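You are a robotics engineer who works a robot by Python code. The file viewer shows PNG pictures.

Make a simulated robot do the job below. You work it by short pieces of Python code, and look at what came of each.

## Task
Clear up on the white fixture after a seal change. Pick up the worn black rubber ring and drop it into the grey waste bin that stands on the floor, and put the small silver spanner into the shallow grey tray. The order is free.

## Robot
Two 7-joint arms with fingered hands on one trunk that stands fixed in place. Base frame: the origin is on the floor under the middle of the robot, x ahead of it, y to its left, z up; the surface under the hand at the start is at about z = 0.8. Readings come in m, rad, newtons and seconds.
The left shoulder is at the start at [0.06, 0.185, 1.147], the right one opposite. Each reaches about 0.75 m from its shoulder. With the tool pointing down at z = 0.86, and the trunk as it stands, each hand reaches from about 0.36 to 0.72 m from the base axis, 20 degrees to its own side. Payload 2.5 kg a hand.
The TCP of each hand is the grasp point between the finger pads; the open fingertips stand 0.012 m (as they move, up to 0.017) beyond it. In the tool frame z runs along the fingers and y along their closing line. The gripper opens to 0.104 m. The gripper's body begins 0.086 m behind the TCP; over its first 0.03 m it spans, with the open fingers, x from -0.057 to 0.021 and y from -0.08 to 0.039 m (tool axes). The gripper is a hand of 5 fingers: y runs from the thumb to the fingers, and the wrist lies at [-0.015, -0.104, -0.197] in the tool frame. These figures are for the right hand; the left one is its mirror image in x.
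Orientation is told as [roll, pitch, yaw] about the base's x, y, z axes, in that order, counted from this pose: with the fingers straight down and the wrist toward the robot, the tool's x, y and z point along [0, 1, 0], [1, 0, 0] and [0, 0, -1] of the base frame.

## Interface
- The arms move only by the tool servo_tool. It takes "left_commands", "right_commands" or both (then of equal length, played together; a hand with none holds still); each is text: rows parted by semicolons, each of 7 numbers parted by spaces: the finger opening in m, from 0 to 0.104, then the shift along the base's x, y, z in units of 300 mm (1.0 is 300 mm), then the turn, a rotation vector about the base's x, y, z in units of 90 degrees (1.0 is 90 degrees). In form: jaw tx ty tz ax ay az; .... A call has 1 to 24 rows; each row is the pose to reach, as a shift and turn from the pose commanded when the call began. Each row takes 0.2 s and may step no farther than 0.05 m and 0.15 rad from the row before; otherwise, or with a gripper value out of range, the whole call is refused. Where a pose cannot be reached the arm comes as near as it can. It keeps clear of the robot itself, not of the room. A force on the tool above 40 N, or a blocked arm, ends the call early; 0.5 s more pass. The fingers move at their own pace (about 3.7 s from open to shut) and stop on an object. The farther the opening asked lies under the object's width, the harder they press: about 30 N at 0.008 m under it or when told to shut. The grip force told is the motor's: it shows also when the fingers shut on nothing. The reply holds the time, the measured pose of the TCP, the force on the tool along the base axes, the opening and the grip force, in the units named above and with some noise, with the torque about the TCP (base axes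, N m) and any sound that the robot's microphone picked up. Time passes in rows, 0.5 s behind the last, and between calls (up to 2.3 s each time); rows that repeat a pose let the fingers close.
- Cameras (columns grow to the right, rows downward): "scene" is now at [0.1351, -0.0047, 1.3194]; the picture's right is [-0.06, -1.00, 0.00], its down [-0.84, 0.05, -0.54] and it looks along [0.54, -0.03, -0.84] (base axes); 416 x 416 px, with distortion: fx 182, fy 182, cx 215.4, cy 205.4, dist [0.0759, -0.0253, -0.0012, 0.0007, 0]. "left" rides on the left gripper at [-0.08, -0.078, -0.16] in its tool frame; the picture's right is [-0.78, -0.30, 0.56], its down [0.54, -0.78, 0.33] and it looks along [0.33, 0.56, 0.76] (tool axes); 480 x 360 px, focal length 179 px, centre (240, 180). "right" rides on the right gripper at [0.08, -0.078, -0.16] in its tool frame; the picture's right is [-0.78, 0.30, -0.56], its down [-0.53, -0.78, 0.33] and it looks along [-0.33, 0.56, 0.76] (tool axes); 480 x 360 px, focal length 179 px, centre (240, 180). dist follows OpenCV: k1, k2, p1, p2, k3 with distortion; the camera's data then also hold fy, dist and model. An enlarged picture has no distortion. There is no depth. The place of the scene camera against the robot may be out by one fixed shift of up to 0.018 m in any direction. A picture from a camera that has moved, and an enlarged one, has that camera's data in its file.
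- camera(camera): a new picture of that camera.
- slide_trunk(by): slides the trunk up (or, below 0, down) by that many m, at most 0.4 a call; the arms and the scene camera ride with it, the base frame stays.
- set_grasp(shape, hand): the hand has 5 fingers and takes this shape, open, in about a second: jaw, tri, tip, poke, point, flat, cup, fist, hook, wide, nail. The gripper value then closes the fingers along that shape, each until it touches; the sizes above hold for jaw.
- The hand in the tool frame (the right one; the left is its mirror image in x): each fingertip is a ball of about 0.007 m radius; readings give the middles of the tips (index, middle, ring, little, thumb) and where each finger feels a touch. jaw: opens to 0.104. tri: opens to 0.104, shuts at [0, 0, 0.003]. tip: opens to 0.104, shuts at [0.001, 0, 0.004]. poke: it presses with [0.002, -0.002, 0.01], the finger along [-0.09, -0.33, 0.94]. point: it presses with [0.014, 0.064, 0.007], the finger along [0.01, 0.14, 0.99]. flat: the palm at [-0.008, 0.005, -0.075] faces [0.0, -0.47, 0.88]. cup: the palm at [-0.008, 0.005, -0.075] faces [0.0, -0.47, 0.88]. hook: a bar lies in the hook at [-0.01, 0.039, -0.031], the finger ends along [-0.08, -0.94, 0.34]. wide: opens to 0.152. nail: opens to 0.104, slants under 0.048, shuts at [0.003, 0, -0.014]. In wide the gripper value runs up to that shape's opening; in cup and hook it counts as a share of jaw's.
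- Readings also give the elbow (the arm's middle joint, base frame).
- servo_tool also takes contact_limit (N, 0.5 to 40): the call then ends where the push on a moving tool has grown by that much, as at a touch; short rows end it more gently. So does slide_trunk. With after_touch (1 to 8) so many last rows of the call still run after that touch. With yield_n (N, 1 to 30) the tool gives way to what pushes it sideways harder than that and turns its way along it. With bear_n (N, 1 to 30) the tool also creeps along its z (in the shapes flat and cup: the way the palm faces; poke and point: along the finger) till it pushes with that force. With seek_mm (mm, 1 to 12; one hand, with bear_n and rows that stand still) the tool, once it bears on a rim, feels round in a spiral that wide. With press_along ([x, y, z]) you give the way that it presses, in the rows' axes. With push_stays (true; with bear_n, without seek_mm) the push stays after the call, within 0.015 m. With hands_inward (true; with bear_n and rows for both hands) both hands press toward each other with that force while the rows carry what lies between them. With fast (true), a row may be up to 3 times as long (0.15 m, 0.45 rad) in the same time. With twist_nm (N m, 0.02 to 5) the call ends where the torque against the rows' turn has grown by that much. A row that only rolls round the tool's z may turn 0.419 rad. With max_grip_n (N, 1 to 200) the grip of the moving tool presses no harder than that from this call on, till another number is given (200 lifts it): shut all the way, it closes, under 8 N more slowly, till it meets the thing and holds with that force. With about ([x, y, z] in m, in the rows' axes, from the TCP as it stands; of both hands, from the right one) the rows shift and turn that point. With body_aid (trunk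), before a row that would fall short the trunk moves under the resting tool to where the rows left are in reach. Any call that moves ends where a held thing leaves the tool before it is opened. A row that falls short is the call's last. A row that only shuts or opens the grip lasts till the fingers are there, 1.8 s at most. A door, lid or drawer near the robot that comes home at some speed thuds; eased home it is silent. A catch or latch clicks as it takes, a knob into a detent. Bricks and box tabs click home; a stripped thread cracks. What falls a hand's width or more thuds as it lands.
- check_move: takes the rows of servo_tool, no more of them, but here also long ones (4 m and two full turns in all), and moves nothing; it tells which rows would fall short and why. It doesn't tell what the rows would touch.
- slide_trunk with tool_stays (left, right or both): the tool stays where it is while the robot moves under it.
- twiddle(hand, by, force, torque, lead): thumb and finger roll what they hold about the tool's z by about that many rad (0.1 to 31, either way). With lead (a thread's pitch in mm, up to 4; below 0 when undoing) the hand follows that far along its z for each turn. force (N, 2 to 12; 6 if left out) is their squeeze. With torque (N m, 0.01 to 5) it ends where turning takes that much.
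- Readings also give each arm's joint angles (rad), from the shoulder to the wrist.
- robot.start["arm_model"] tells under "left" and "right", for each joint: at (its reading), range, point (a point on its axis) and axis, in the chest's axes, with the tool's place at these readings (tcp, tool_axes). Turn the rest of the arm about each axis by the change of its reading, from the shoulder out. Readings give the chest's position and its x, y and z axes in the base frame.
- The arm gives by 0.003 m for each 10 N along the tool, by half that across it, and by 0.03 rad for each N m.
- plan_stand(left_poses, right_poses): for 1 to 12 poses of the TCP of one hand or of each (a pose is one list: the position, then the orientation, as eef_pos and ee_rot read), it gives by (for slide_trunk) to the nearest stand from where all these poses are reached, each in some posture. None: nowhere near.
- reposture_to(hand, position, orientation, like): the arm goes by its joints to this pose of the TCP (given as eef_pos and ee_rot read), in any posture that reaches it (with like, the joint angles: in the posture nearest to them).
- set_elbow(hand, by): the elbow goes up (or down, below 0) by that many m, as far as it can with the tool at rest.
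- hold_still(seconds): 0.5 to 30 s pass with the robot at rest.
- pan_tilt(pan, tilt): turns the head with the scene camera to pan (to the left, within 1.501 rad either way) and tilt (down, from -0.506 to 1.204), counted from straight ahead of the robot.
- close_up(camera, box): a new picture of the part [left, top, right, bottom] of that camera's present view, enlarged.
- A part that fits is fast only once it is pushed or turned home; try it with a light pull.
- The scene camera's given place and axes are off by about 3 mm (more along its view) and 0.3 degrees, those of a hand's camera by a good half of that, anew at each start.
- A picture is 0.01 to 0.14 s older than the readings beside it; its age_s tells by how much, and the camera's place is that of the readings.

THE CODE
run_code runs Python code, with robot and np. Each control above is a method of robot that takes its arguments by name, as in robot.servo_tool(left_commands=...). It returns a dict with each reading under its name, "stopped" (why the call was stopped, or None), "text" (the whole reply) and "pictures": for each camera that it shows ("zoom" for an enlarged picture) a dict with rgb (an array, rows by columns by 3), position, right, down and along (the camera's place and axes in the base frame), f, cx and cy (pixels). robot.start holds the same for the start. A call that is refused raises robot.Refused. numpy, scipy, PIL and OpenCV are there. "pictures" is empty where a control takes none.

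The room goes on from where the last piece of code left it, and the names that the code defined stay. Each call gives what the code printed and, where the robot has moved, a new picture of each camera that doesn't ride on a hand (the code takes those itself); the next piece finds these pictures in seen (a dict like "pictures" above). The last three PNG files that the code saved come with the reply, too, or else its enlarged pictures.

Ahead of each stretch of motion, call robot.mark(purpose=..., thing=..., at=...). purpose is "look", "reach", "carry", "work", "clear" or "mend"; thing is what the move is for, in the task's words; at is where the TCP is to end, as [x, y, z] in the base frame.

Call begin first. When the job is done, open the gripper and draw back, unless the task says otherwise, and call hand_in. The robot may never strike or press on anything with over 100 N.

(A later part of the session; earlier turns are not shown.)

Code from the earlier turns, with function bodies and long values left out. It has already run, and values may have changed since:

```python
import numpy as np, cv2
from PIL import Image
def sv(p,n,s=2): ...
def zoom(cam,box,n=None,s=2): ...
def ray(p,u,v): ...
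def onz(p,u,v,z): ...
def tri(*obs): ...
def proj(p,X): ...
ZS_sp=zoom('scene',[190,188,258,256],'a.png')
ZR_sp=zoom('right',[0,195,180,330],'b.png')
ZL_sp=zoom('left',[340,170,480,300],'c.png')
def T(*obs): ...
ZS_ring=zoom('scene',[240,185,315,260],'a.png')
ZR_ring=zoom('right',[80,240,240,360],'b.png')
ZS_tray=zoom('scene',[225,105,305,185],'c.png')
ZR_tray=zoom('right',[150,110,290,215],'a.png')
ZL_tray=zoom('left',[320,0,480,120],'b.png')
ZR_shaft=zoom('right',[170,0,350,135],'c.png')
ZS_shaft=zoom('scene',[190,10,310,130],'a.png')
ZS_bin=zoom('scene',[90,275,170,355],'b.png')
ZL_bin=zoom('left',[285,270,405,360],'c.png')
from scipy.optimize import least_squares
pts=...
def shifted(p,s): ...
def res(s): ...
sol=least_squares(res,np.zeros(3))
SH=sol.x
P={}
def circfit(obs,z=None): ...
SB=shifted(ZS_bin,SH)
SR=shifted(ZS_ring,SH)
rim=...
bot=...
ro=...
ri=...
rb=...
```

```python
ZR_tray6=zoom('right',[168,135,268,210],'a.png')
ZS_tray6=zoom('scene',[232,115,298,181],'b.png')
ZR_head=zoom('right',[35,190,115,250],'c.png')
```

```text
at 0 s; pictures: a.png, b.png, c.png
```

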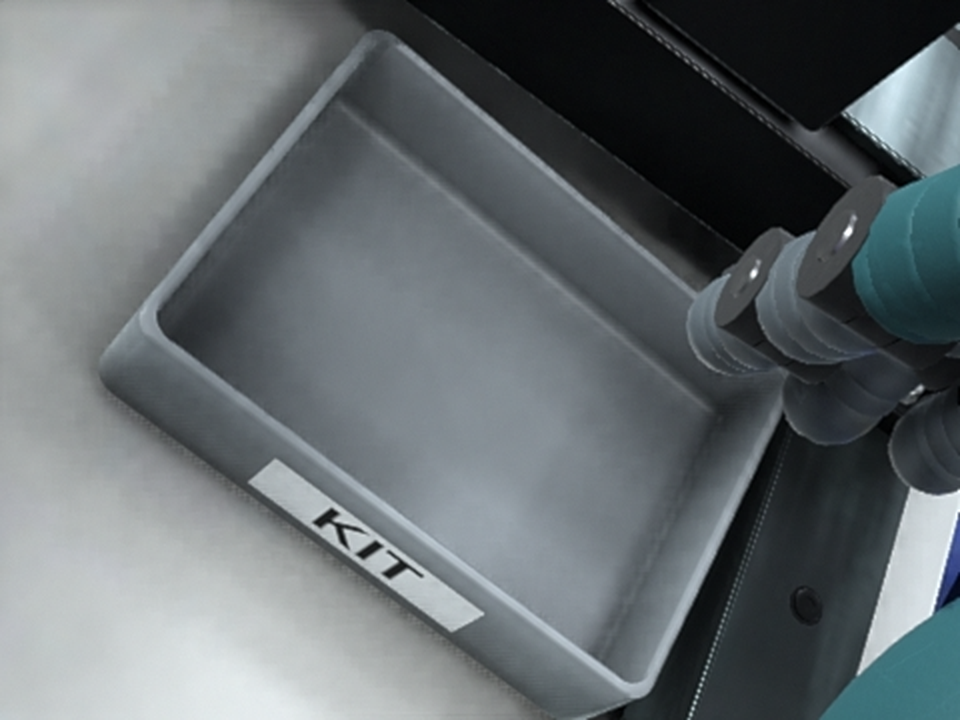

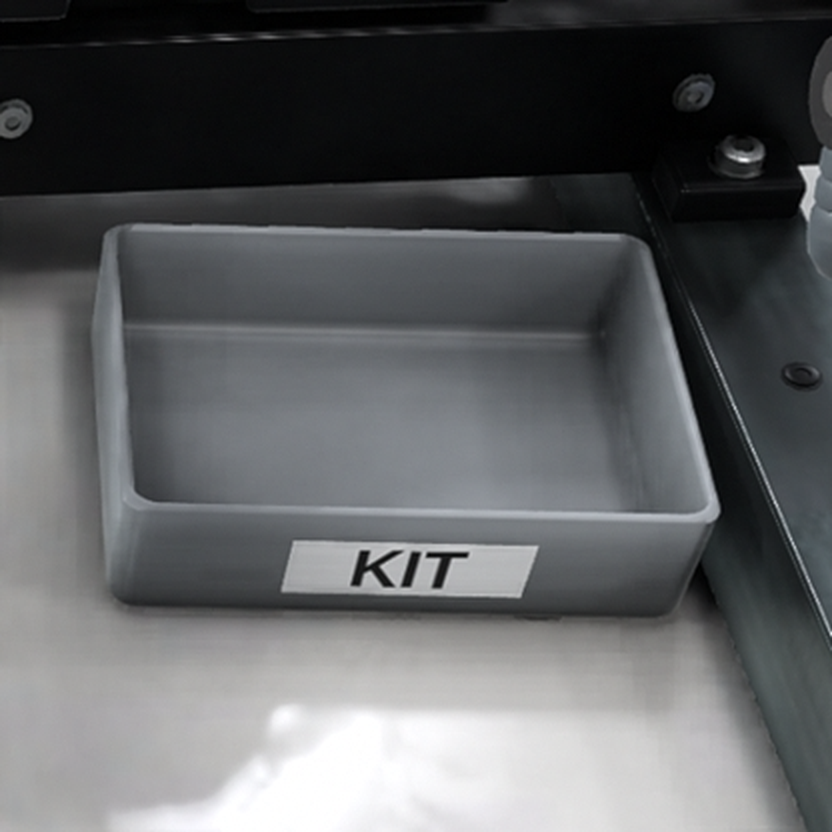

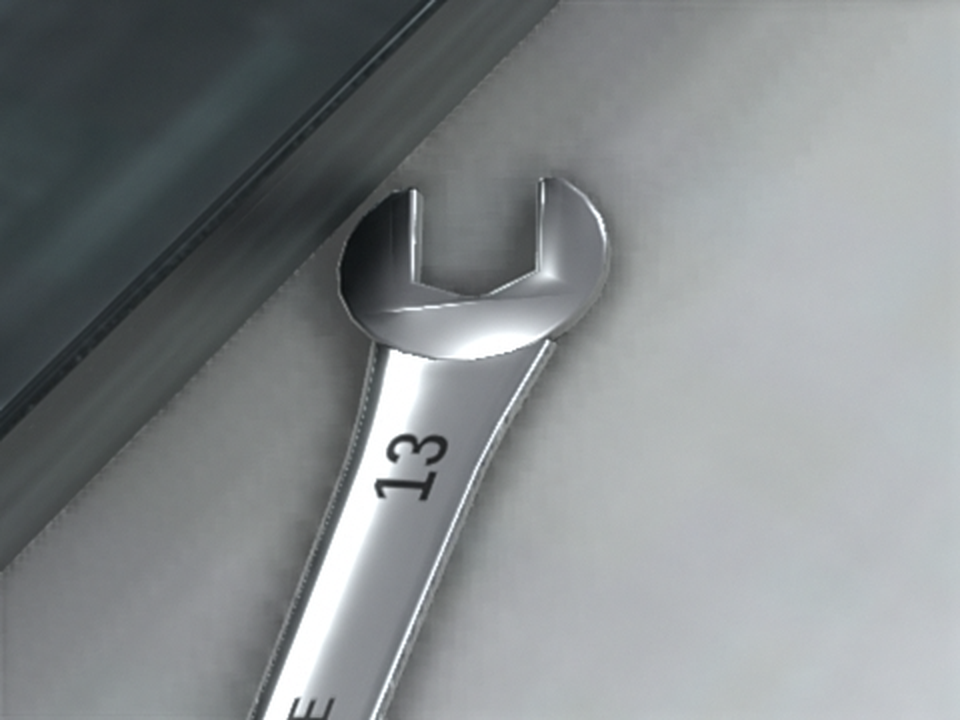

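```python
def ortho(p,z,xr,yr,res=0.00025,grid=0.01,name=None):
    xs=np.arange(xr[1],xr[0],-res);ys=np.arange(yr[1],yr[0],-res)
    XX,YY=np.meshgrid(xs,ys,indexing='ij')
    X=np.stack([XX.ravel(),YY.ravel(),np.full(XX.size,z)],1)
    Xc=X-np.array(p['position'])
    a=Xc@np.array(p['along'])
    u=p['f']*(Xc@np.array(p['right']))/a+p['cx']-0.5;v=p['f']*(Xc@np.array(p['down']))/a+p['cy']-0.5
    im=cv2.remap(p['rgb'],u.reshape(XX.shape).astype('f4'),v.reshape(XX.shape).astype('f4'),cv2.INTER_CUBIC)
    im=np.ascontiguousarray(im)
    if grid:
        ov=im.copy()
        for x in np.arange(np.ceil(xr[0]/grid)*grid,xr[1],grid):
            r=int(round((xr[1]-x)/res));cv2.line(ov,(0,r),(im.shape[1],r),(255,0,0),1);cv2.putText(im,'%.2f'%x,(0,r-2),0,0.4,(255,255,0),1);cv2.putText(ov,'%.2f'%x,(0,r-2),0,0.4,(255,255,0),1)
        for i,y in enumerate(np.arange(np.ceil(yr[0]/grid)*grid,yr[1],grid)):
            c=int(round((yr[1]-y)/res));cv2.line(ov,(c,0),(c,im.shape[0]),(255,0,0),1)
            if i%2==0:
                for m in (im,ov): cv2.putText(m,'%.2f'%y,(c+1,12),0,0.4,(255,255,0),1)
        im=cv2.addWeighted(im,0.75,ov,0.25,0)
    if name: Image.fromarray(im).save(name)
    return im
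ortho(ZR_sp,0.800,(0.30,0.49),(-0.14,0.03),name='a.png')
ortho(ZR_tray6,0.837,(0.60,0.78),(-0.34,-0.12),name='b.png')
ortho(shifted(ZS_tray6,SH),0.837,(0.60,0.78),(-0.34,-0.12),name='c.png');
```

```text
at 0 s; pictures: a.png, b.png, c.png
```

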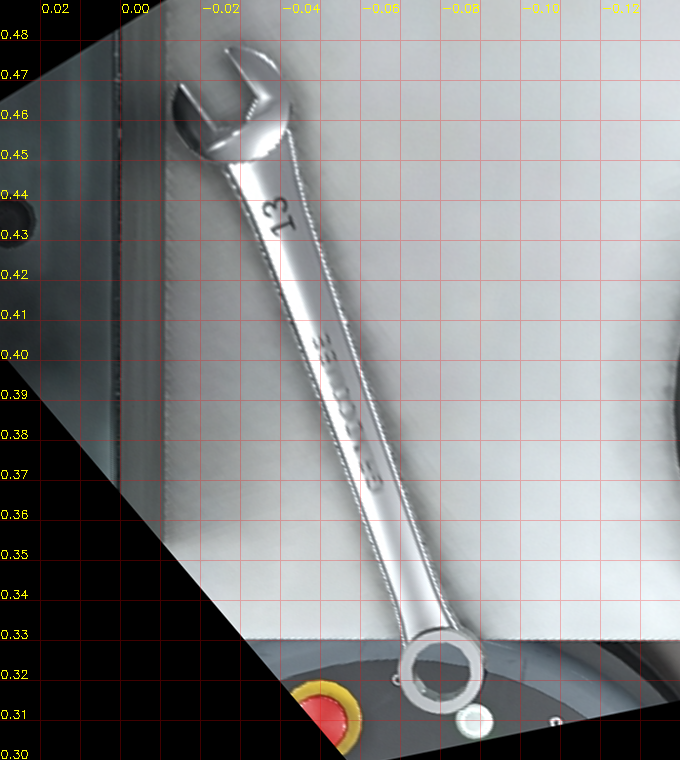

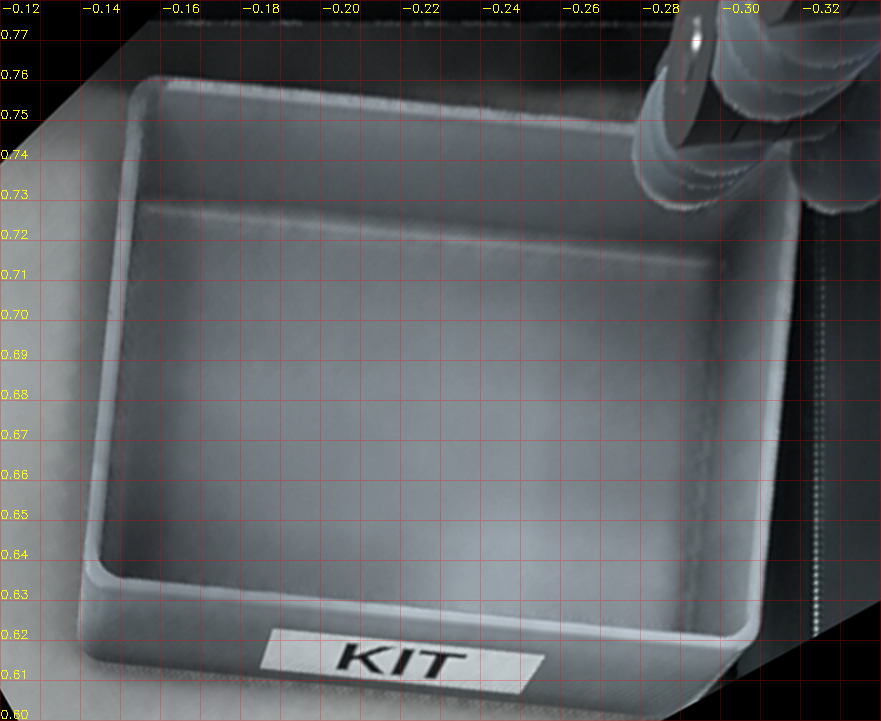

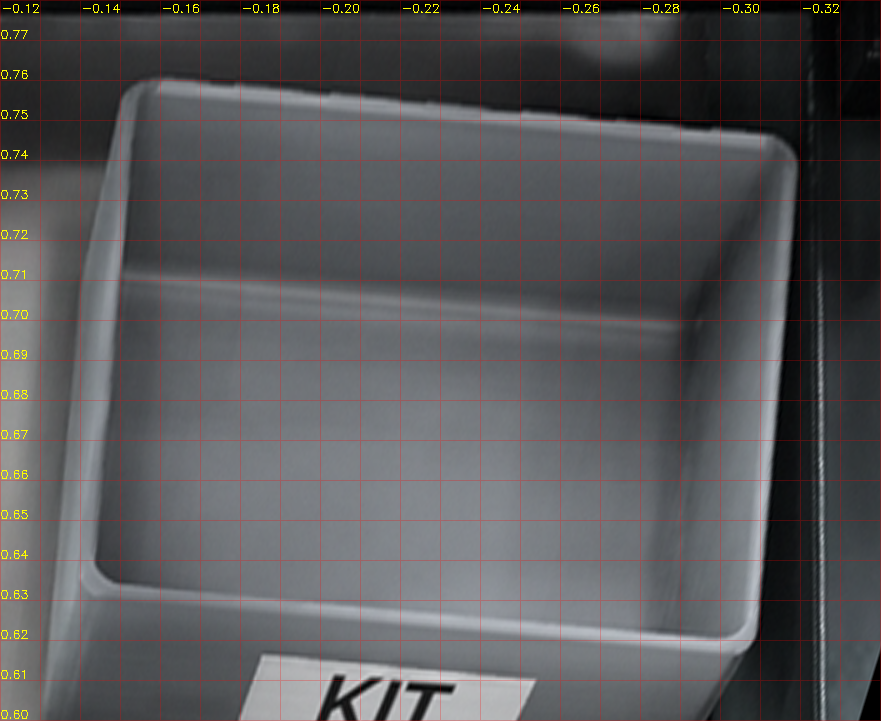

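```python
from scipy.spatial.transform import Rotation as Rot, Slerp
B0=np.array([[0,1,0],[1,0,0],[0,0,-1]],float).T
def Rrpy(r): return Rot.from_euler('xyz',r)
def toolR(r): return Rrpy(r).as_matrix()@B0
d2r=np.pi/180
st=dict(robot.start)
CMD={h:(np.array(st[h+'_eef_pos']),Rot.identity()) for h in ('left','right')}
def rows(h,poses,base=None):
    p0,r0=base or CMD[h]
    out=[]
    for j,p,r in poses:
        t=(np.array(p)-p0)/0.3;a=(r*r0.inv()).as_rotvec()/(np.pi/2)
        out.append('%.4f %.5f %.5f %.5f %.5f %.5f %.5f'%(j,*t,*a))
    return '; '.join(out)
def Y(a): return Rot.from_euler('z',a*d2r)
def chk(h,poses):
    r=robot.check_move(**{h+'_commands':rows(h,poses)});print(r['text']);return r
chk('right',[(0.03,[0.39,-0.07,0.90],Y(110)),(0.03,[0.398,-0.052,0.805],Y(110)),(0.03,[0.398,-0.052,0.87],Y(110)),(0.03,[0.55,-0.18,0.87],Y(65)),(0.03,[0.69,-0.23,0.865],Y(29)),(0.03,[0.69,-0.23,0.805],Y(29))])
print(robot.plan_stand(right_poses=[[0.398,-0.052,0.80,0,0,110*d2r],[0.69,-0.23,0.80,0,0,29*d2r],[0.69,-0.23,0.865,0,0,29*d2r]])['text'])
chk('left',[(0.05,[0.353,-0.158,0.90],Y(-60)),(0.05,[0.353,-0.158,0.81],Y(-60)),(0.05,[0.353,-0.158,0.90],Y(-60)),(0.05,[0.33,0.2,0.90],Y(0)),(0.05,[0.2,0.35,0.70],Y(50)),(0.05,[0.172,0.351,0.5],Y(60)),(0.05,[0.172,0.351,0.4],Y(60))])
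for yaw in (0,30,60,90):
    c=np.array([0.206,0.41])-0.0685*np.array([np.cos(yaw*d2r),np.sin(yaw*d2r)])
    print(yaw,robot.plan_stand(left_poses=[[c[0],c[1],0.33,0,0,yaw*d2r]])['text'])
```

```text
right hand would fall short: row 5, 6 (row 5: the arm is stretched; short by 0.057 m and 0.227 rad; no clear posture reaches the last pose from here; with body_aid the robot looks for a place from which the rows are in reach)
right fingertips at the last pose, as now bent (base frame): [[0.737, -0.196, 0.803], [0.746, -0.211, 0.802], [0.754, -0.225, 0.806], [0.76, -0.239, 0.825], [0.637, -0.258, 0.804]]
by: None
left hand would fall short: row 4, 5, 6, 7 (row 4: joint 4 at its end (1 is at the shoulder); short by 0.124 m and 0.367 rad; the last pose is in reach with the trunk moved by -0.1 m; with body_aid the robot looks for a place from which the rows are in reach)
left fingertips at the last pose, as now bent (base frame): [[0.206, 0.398, 0.397], [0.191, 0.408, 0.396], [0.177, 0.417, 0.4], [0.163, 0.422, 0.419], [0.142, 0.3, 0.398]]
0 by: -0.3
30 by: -0.3
60 by: -0.3
90 by: -0.3
at 0 s; pictures: scene
```

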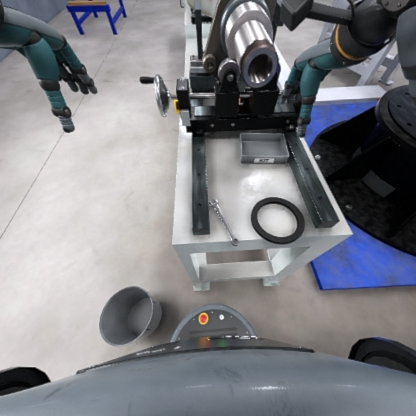

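```python
def YT(yaw,tilt=0,roll=0):
    # tilt>0: fingers point forward (wrist goes back and down)
    return Rot.from_euler('z',yaw*d2r)*Rot.from_euler('y',-tilt*d2r)*Rot.from_euler('x',roll*d2r)
def chk2(h,poses,dz):
    r=robot.check_move(**{h+'_commands':rows(h,[(j,np.array(p)+[0,0,dz],q) for j,p,q in poses])});return r['text'].split('\n')[0]
for dz in (0.10,0.15,0.18):
    print('dz',dz)
    print(' pick110',chk2('right',[(0.03,[0.39,-0.07,0.88],Y(110)),(0.03,[0.398,-0.052,0.795],Y(110))],dz))
    print(' pick-70',chk2('right',[(0.03,[0.39,-0.07,0.86],Y(-70)),(0.03,[0.398,-0.052,0.795],Y(-70))],dz))
    for yaw in (29,-41):
        for t in (10,15,20,25,30):
            print('  ',yaw,t,chk2('right',[(0.03,[0.69,-0.231,0.855],YT(yaw,t)),(0.03,[0.69,-0.231,0.80],YT(yaw,t))],dz)[:130])
```

```text
dz 0.1
 pick110 every row is in reach
 pick-70 every row is in reach
   29 10 right hand would fall short: row 1, 2 (row 1: the arm is stretched; short by 0.006 m and 0.017 rad; no clear posture reaches the l
   29 15 every row is in reach
   29 20 every row is in reach
   29 25 every row is in reach
   29 30 every row is in reach
   -41 10 every row is in reach
   -41 15 every row is in reach
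   -41 20 every row is in reach
   -41 25 every row is in reach
   -41 30 every row is in reach
dz 0.15
 pick110 every row is in reach
 pick-70 every row is in reach
   29 10 right hand would fall short: row 1, 2 (row 1: the arm is stretched; short by 0.006 m and 0.017 rad; no clear posture reaches the l
   29 15 every row is in reach
   29 20 every row is in reach
   29 25 every row is in reach
   29 30 every row is in reach
   -41 10 every row is in reach
   -41 15 every row is in reach
   -41 20 every row is in reach
   -41 25 every row is in reach
   -41 30 every row is in reach
dz 0.18
 pick110 every row is in reach
 pick-70 every row is in reach
   29 10 right hand would fall short: row 1, 2 (row 1: the arm is stretched; short by 0.008 m and 0.017 rad; no clear posture reaches the l
   29 15 every row is in reach
   29 20 every row is in reach
   29 25 every row is in reach
   29 30 every row is in reach
   -41 10 every row is in reach
   -41 15 every row is in reach
   -41 20 every row is in reach
   -41 25 every row is in reach
   -41 30 every row is in reach
at 0 s; pictures: scene
```

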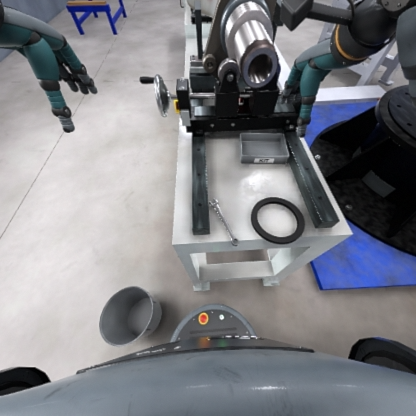

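```python
robot.mark(purpose='reach',thing='small silver spanner',at=[0.398,-0.052,0.80])
r=robot.set_grasp(shape='nail',hand='right');print(r['text']);st=r
ZS_h=zoom('scene',[260,0,416,156],'a.png')
R1=robot.camera(camera='right')['pictures']['right'];sv(R1,'b.png')
```

```text
clock: 0.9
left_eef_pos: [0.4754, 0.2072, 1.111]
left_ee_rot: [0.001, 0.003, 0.001]
left_ft_force: [0.5, -0.8, 0.0]
left_wrist_torque: [0.01, 0.0, 0.02]
left_gripper_width: 0.1039
left_gripper_force: 0.0
left_shape: jaw
left_fingertips: [[-0.0064, 0.0576, 0.0031], [0.0111, 0.0585, 0.0036], [0.0278, 0.0597, -0.0006], [0.0435, 0.0575, -0.0188], [-0.0004, -0.0588, 0.0024]]
left_joint angles: [1.408, 0.792, -0.682, 1.843, 1.093, -1.916, 0.717]
left_elbow: [0.2567, 0.3698, 1.1304]
right_eef_pos: [0.496, -0.1989, 1.0688]
right_ee_rot: [-0.001, 0.001, -0.002]
right_ft_force: [-0.1, -1.2, 0.0]
right_wrist_torque: [0.01, 0.03, 0.02]
right_gripper_width: 0.1034
right_gripper_force: 0.1
right_shape: nail
right_fingertips: [[0.0001, 0.0583, 0.0031], [-0.0094, -0.0034, -0.0419], [-0.0254, -0.0085, -0.0511], [-0.0358, -0.0097, -0.056], [-0.0004, -0.0595, 0.0018]]
right_joint angles: [1.279, 0.761, -0.684, 1.841, 0.984, -1.833, 0.703]
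right_elbow: [0.2593, -0.3597, 1.1046]
trunk travel left (down, up): [-0.702, 0.148]
chest position: [0.0041, -0.0001, 1.1469]
chest axes: [[1.0, 0.0001, -0.004], [-0.0001, 1.0, 0.0], [0.004, 0.0, 1.0]]
head pan, tilt: [-0.059, 0.993]
at 1 s; pictures: scene, a.png, b.png
```

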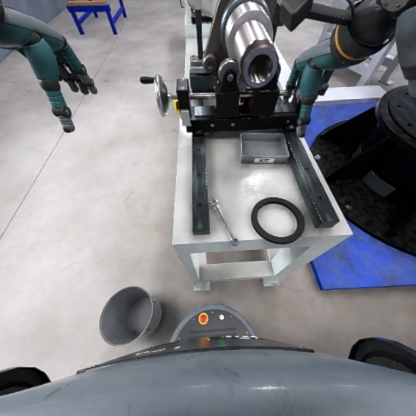

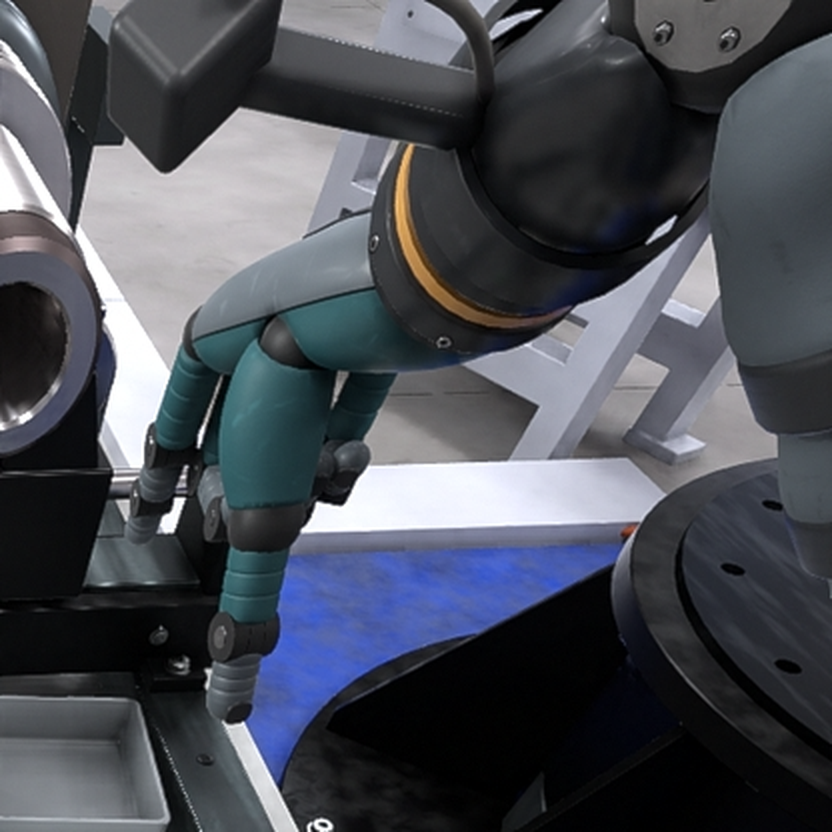

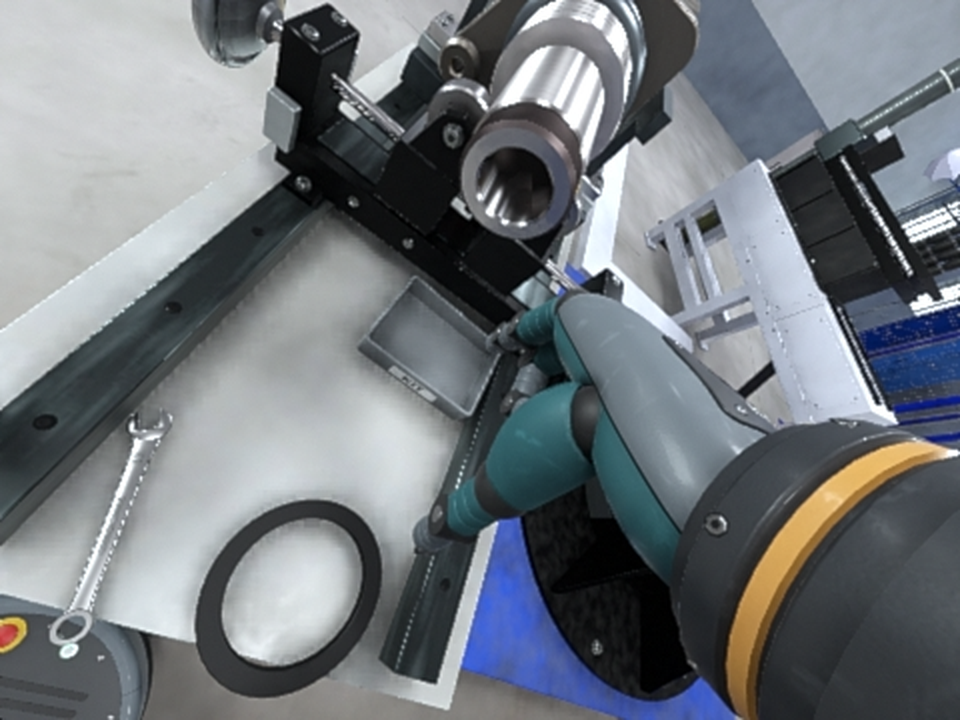

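```python
ZS_f=zoom('scene',[270,60,350,140],'a.png')
ZR_f=zoom('right',[180,135,380,285],'b.png')
ZR_f2=zoom('right',[230,140,330,215],'c.png')
```

```text
at 1 s; pictures: a.png, b.png, c.png
```

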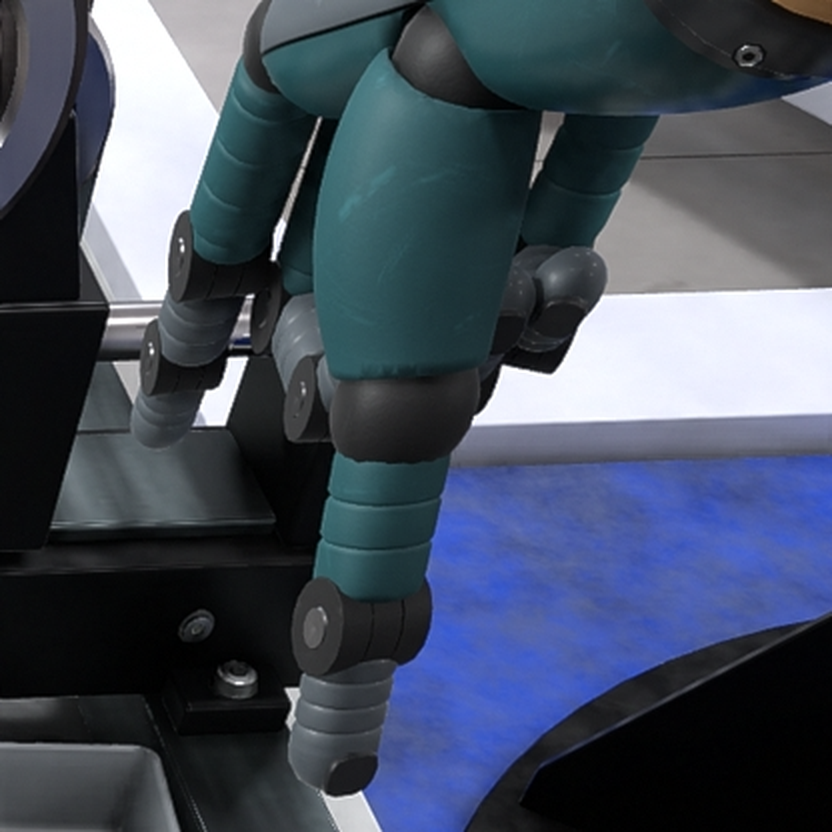

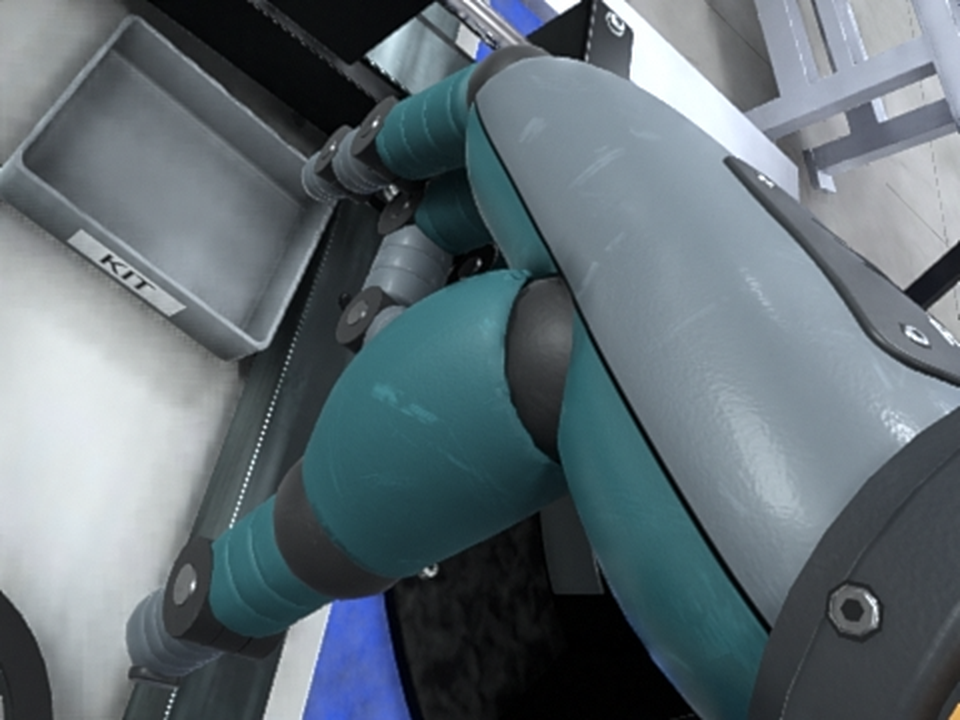

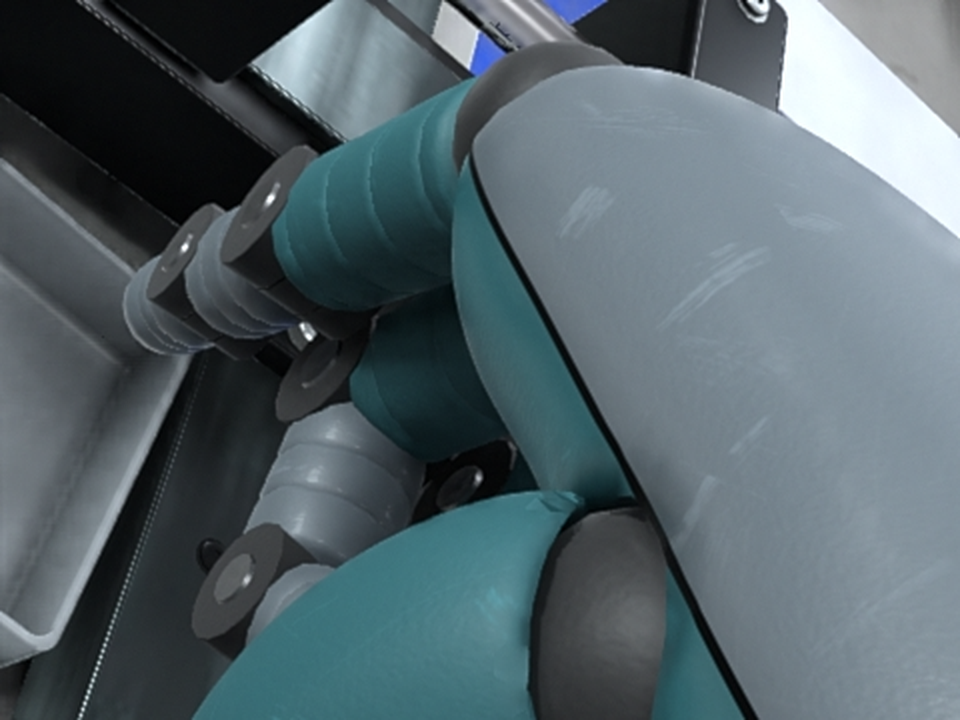

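```python
def totool(X,h='right',s=None):
    s=s or st
    return toolR(s[h+'_ee_rot']).T@(np.array(X)-np.array(s[h+'_eef_pos']))
def fromtool(x,h='right',s=None):
    s=s or st
    return np.array(s[h+'_eef_pos'])+np.array(x)@toolR(s[h+'_ee_rot']).T
tips=fromtool(st['right_fingertips'])
for sh in (SH,np.array([-0.005,-0.008,-0.016])):
    SF=shifted(ZS_f,sh)
    print(proj(SF,tips)*2, proj(ZR_f,tips)*2)
    for n,o in {'idxPIP':[(SF,180,253),(ZR_f2,264,205)],'idxDIP':[(SF,150,357),(ZR_f2,181,251)],'midPIP':[(SF,265,310),(ZR_f2,320,366)],'midDIP':[(SF,301,399),(ZR_f2,235,578)],'thIP':[(SF,315,627),(ZR_f,185,584)],'thMCP':[(SF,405,400),(ZR_f,350,520)],'thtip':[(SF,333,748),(ZR_f,172,632)],'idxtip':[(SF,162,418),(ZR_f2,172,305)],'idxMCP':[(SF,290,40),(ZR_f2,555,140)],'thCMC':[(SF,470,70),(ZR_f,600,380)]}.items():
        X,e=T(*o);print(n,totool(X),e)
```

```text
[[159.2489 411.1964]
 [372.2676 341.7638]
 [490.0761 300.1623]
 [562.9148 272.4178]
 [326.065  742.2199]] [[326.2312 179.5798]
 [416.108  367.3513]
 [507.3293 423.5166]
 [566.0533 451.5777]
 [160.5467 652.4712]]
idxPIP [ 0.0114  0.0467 -0.0347] [0.0006 0.0006]
idxDIP [ 0.0072  0.0563 -0.0096] [0.0006 0.0006]
midPIP [-0.0067  0.0401 -0.0264] [0.0008 0.0008]
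midDIP [-0.0061  0.0114 -0.0236] [0.0012 0.0012]
thIP [ 0.0068 -0.0504 -0.0157] [0.0011 0.0011]
thMCP [ 0.0002 -0.038  -0.0494] [0.001 0.001]
thtip [-0.0043 -0.055   0.0067] [0.0006 0.0006]
idxtip [-0.0019  0.062   0.0066] [0.0007 0.0007]
idxMCP [ 0.0074  0.0349 -0.0753] [0.0005 0.0005]
thCMC [ 0.0011 -0.0222 -0.093 ] [0.0007 0.0007]
[[161.0521 442.0754]
 [371.9795 379.4485]
 [488.3912 339.4009]
 [560.3389 312.4864]
 [326.3027 774.7773]] [[326.2312 179.5798]
 [416.108  367.3513]
 [507.3293 423.5166]
 [566.0533 451.5777]
 [160.5467 652.4712]]
idxPIP [ 0.0185  0.0344 -0.0472] [0.0001 0.0001]
idxDIP [ 0.0137  0.0454 -0.0221] [0. 0.]
midPIP [ 0.0008  0.0296 -0.0384] [0.0008 0.0008]
midDIP [ 0.0001  0.0046 -0.0341] [0.0013 0.0013]
thIP [ 0.0106 -0.052  -0.0238] [0.0013 0.0013]
thMCP [ 0.0051 -0.041  -0.0576] [0.0016 0.0016]
thtip [-0.0006 -0.0561 -0.0014] [0.0008 0.0008]
idxtip [ 0.0046  0.0515 -0.006 ] [0.0001 0.0001]
idxMCP [ 0.0176  0.0181 -0.0882] [0.0008 0.0008]
thCMC [ 0.0078 -0.0279 -0.1008] [0.0007 0.0007]
at 1 s; pictures: none, as the robot has not moved
```

```python
def pose(h,s=None):
    s=s or st
    return np.array(s[h+'_eef_pos']),Rrpy(s[h+'_ee_rot'])
def show(r,h):
    print('stopped:',r['stopped'])
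    for l in r['text'].split('\n'):
        o='left' if h=='right' else 'right'
        if h=='both' or not l.startswith(o+'_'): print(l)
def prof(n,a=0.25):
    t=np.arange(1,n+1)/n;v=1/(1-a)
    return np.where(t<a,v*t*t/(2*a),np.where(t>1-a,1-v*(1-t)**2/(2*a),v*(t-a/2)))
from math import comb
def bez(cp,s):
    cp=np.array(cp,float);n=len(cp)-1
    return sum(comb(n,i)*(1-s)**(n-i)*s**i*cp[i] for i in range(n+1))
def path(h,cps,R1,jaw,n,base=None):
    p0,r0=base or pose(h)
    sl=Slerp([0,1],Rot.concatenate([r0,R1]))
    return [(jaw,bez([p0]+list(cps),s),sl(min(s,1))) for s in prof(n)]
def steps(h,ps,base=None):
    p0,r0=base or pose(h);m=[0,0]
    for j,p,r in ps:
        m=[max(m[0],np.linalg.norm(p-p0)),max(m[1],(r*r0.inv()).magnitude())];p0,r0=p,r
    return m
def go(h,ps,base=None,**kw):
    global st
    r=robot.servo_tool(**{h+'_commands':rows(h,ps,base or pose(h))},**kw);st=r;show(r,h);return r
def check(h,ps): 
    t=robot.check_move(**{h+'_commands':rows(h,ps,pose(h))})['text'];print(t,steps(h,ps));return t
robot.mark(purpose='reach',thing='small silver spanner',at=[0.401,-0.058,0.80])
st=robot.slide_trunk(by=-0.15);show(st,'both')
ps=path('right',[[0.42,-0.09,0.90],[0.401,-0.058,0.85]],Y(110.2),0.032,19)
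t=check('right',ps)
if 'every row' in t:
    go('right',ps)
    R2=robot.camera(camera='right')['pictures']['right'];sv(R2,'a.png')
    L2=robot.camera(camera='left')['pictures']['left'];sv(L2,'b.png')
    ZS2=zoom('scene',[170,90,310,230],'c.png')
```

```text
stopped: None
clock: 3.2
left_eef_pos: [0.4752, 0.2074, 0.9619]
left_ee_rot: [0.001, 0.003, 0.001]
left_ft_force: [0.0, -0.5, 0.5]
left_wrist_torque: [0.01, -0.04, -0.01]
left_gripper_width: 0.1039
left_gripper_force: 0.1
left_shape: jaw
left_fingertips: [[-0.0064, 0.0576, 0.0031], [0.0111, 0.0585, 0.0036], [0.0278, 0.0597, -0.0006], [0.0435, 0.0575, -0.0188], [-0.0004, -0.0588, 0.0024]]
left_joint angles: [1.4, 0.792, -0.675, 1.848, 1.087, -1.918, 0.716]
left_elbow: [0.2579, 0.367, 0.982]
right_eef_pos: [0.4963, -0.1997, 0.9218]
right_ee_rot: [-0.001, 0.001, -0.002]
right_ft_force: [-0.6, -0.3, 0.3]
right_wrist_torque: [0.01, 0.03, 0.02]
right_gripper_width: 0.1037
right_gripper_force: 0.0
right_shape: nail
right_fingertips: [[0.0003, 0.0582, 0.002], [-0.0088, -0.0028, -0.0465], [-0.0253, -0.0072, -0.0552], [-0.0355, -0.0086, -0.0624], [-0.0003, -0.0595, 0.0025]]
right_joint angles: [1.274, 0.757, -0.677, 1.84, 0.977, -1.834, 0.7]
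right_elbow: [0.2576, -0.3604, 0.953]
trunk travel left (down, up): [-0.552, 0.298]
chest position: [0.004, -0.0001, 0.998]
chest axes: [[1.0, 0.0, -0.0039], [0.0, 1.0, -0.0001], [0.0039, 0.0001, 1.0]]
head pan, tilt: [-0.059, 0.993]
every row is in reach
right fingertips at the last pose, as now bent (base frame): [[0.379, -0.003, 0.846], [0.409, -0.057, 0.895], [0.425, -0.055, 0.903], [0.436, -0.053, 0.91], [0.42, -0.113, 0.846]] [np.float64(0.016265654732802594), 0.13511246903577417]
stopped: None
clock: 7.9
right_eef_pos: [0.3989, -0.0574, 0.8476]
right_ee_rot: [0.006, -0.002, 1.922]
right_ft_force: [0.6, -0.4, -0.3]
right_wrist_torque: [0.0, -0.02, -0.03]
right_gripper_width: 0.0317
right_gripper_force: 0.0
right_shape: nail
right_fingertips: [[0.0016, 0.0237, -0.0133], [-0.0088, -0.0028, -0.0465], [-0.0253, -0.0072, -0.0552], [-0.0355, -0.0086, -0.0624], [0.0019, -0.0243, -0.0151]]
right_joint angles: [1.155, 0.497, -0.752, 1.623, 1.74, -1.777, -0.843]
right_elbow: [0.2886, -0.3021, 0.9118]
right joints allow a turn about the tool's z of: [4.189, -2.094]
trunk travel left (down, up): [-0.552, 0.298]
chest position: [0.0032, 0.0003, 0.9974]
chest axes: [[1.0, 0.0, -0.0041], [0.0, 1.0, -0.0005], [0.0041, 0.0005, 1.0]]
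head pan, tilt: [-0.059, 0.993]
at 8 s; pictures: scene, a.png, b.png, c.png
```

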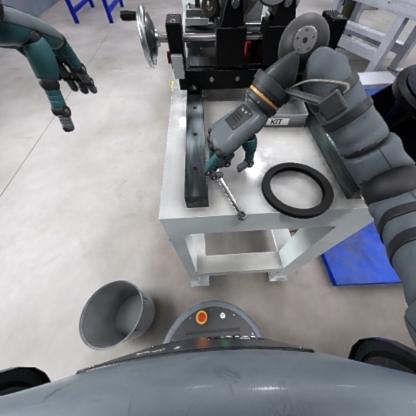

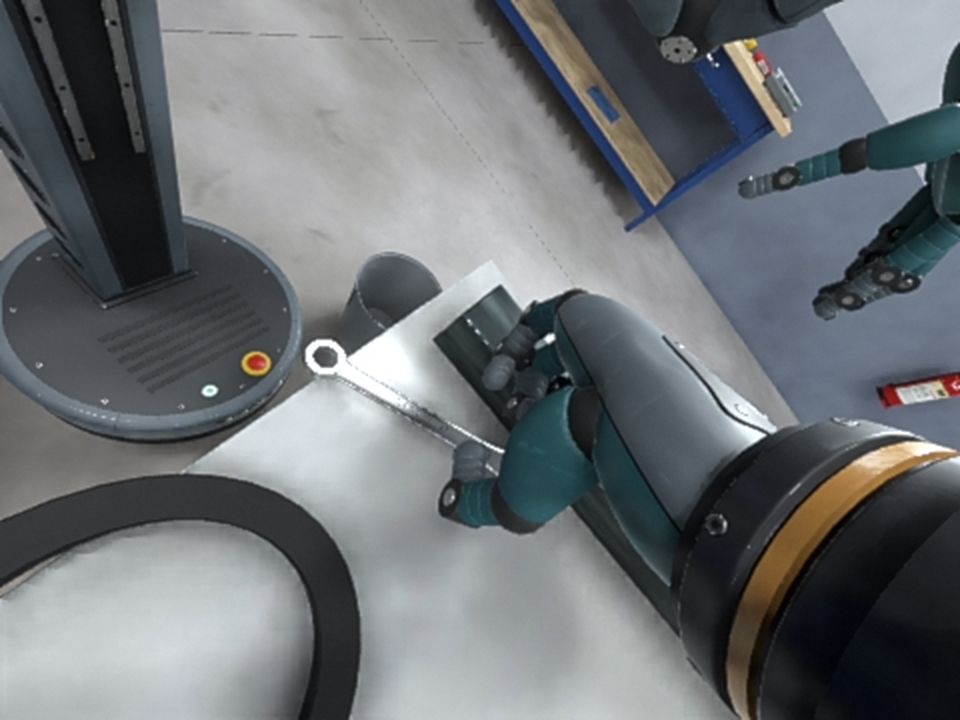

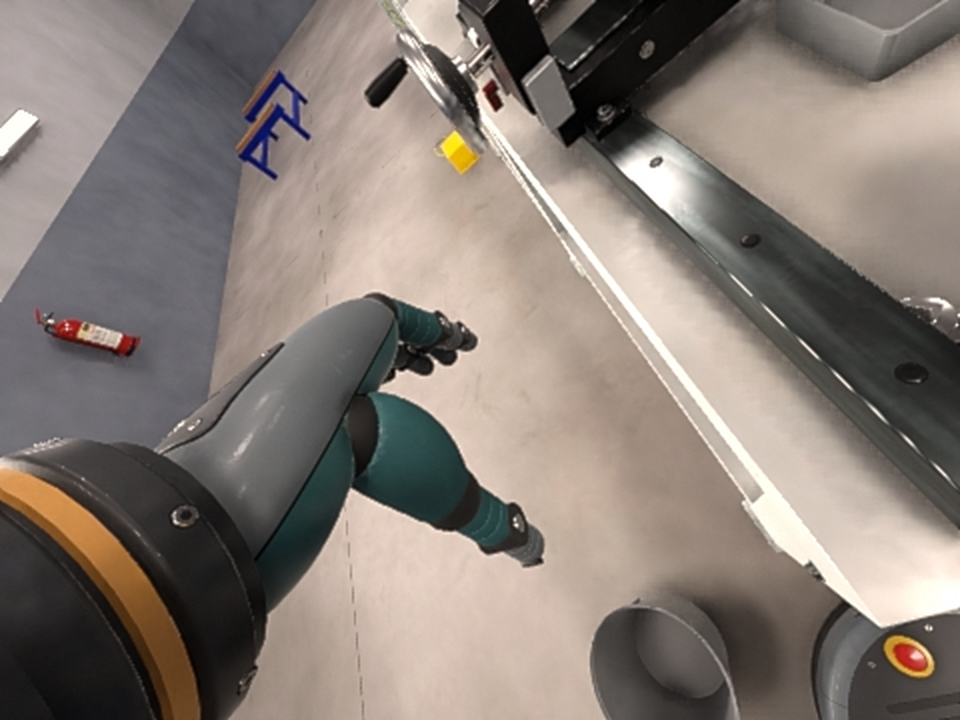

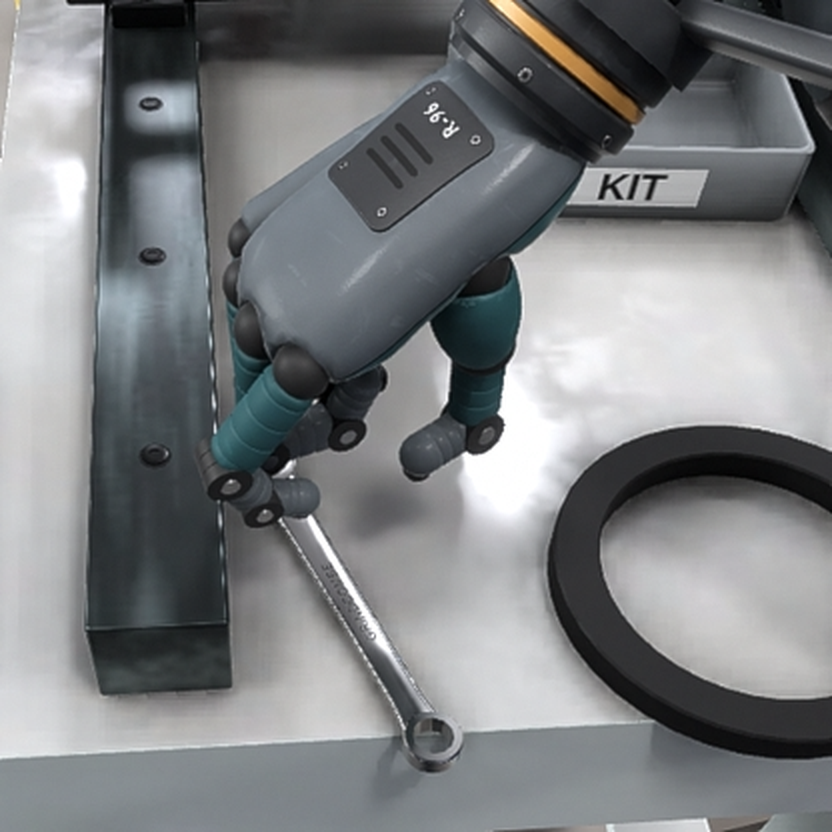

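```python
ZS3=zoom('scene',[190,140,275,225],'a.png')
ZR3=zoom('right',[140,135,320,270],'b.png')
ZL3=zoom('left',[380,125,480,200],'c.png')
st_hover=dict(st)
```

```text
at 8 s; pictures: a.png, b.png, c.png
```

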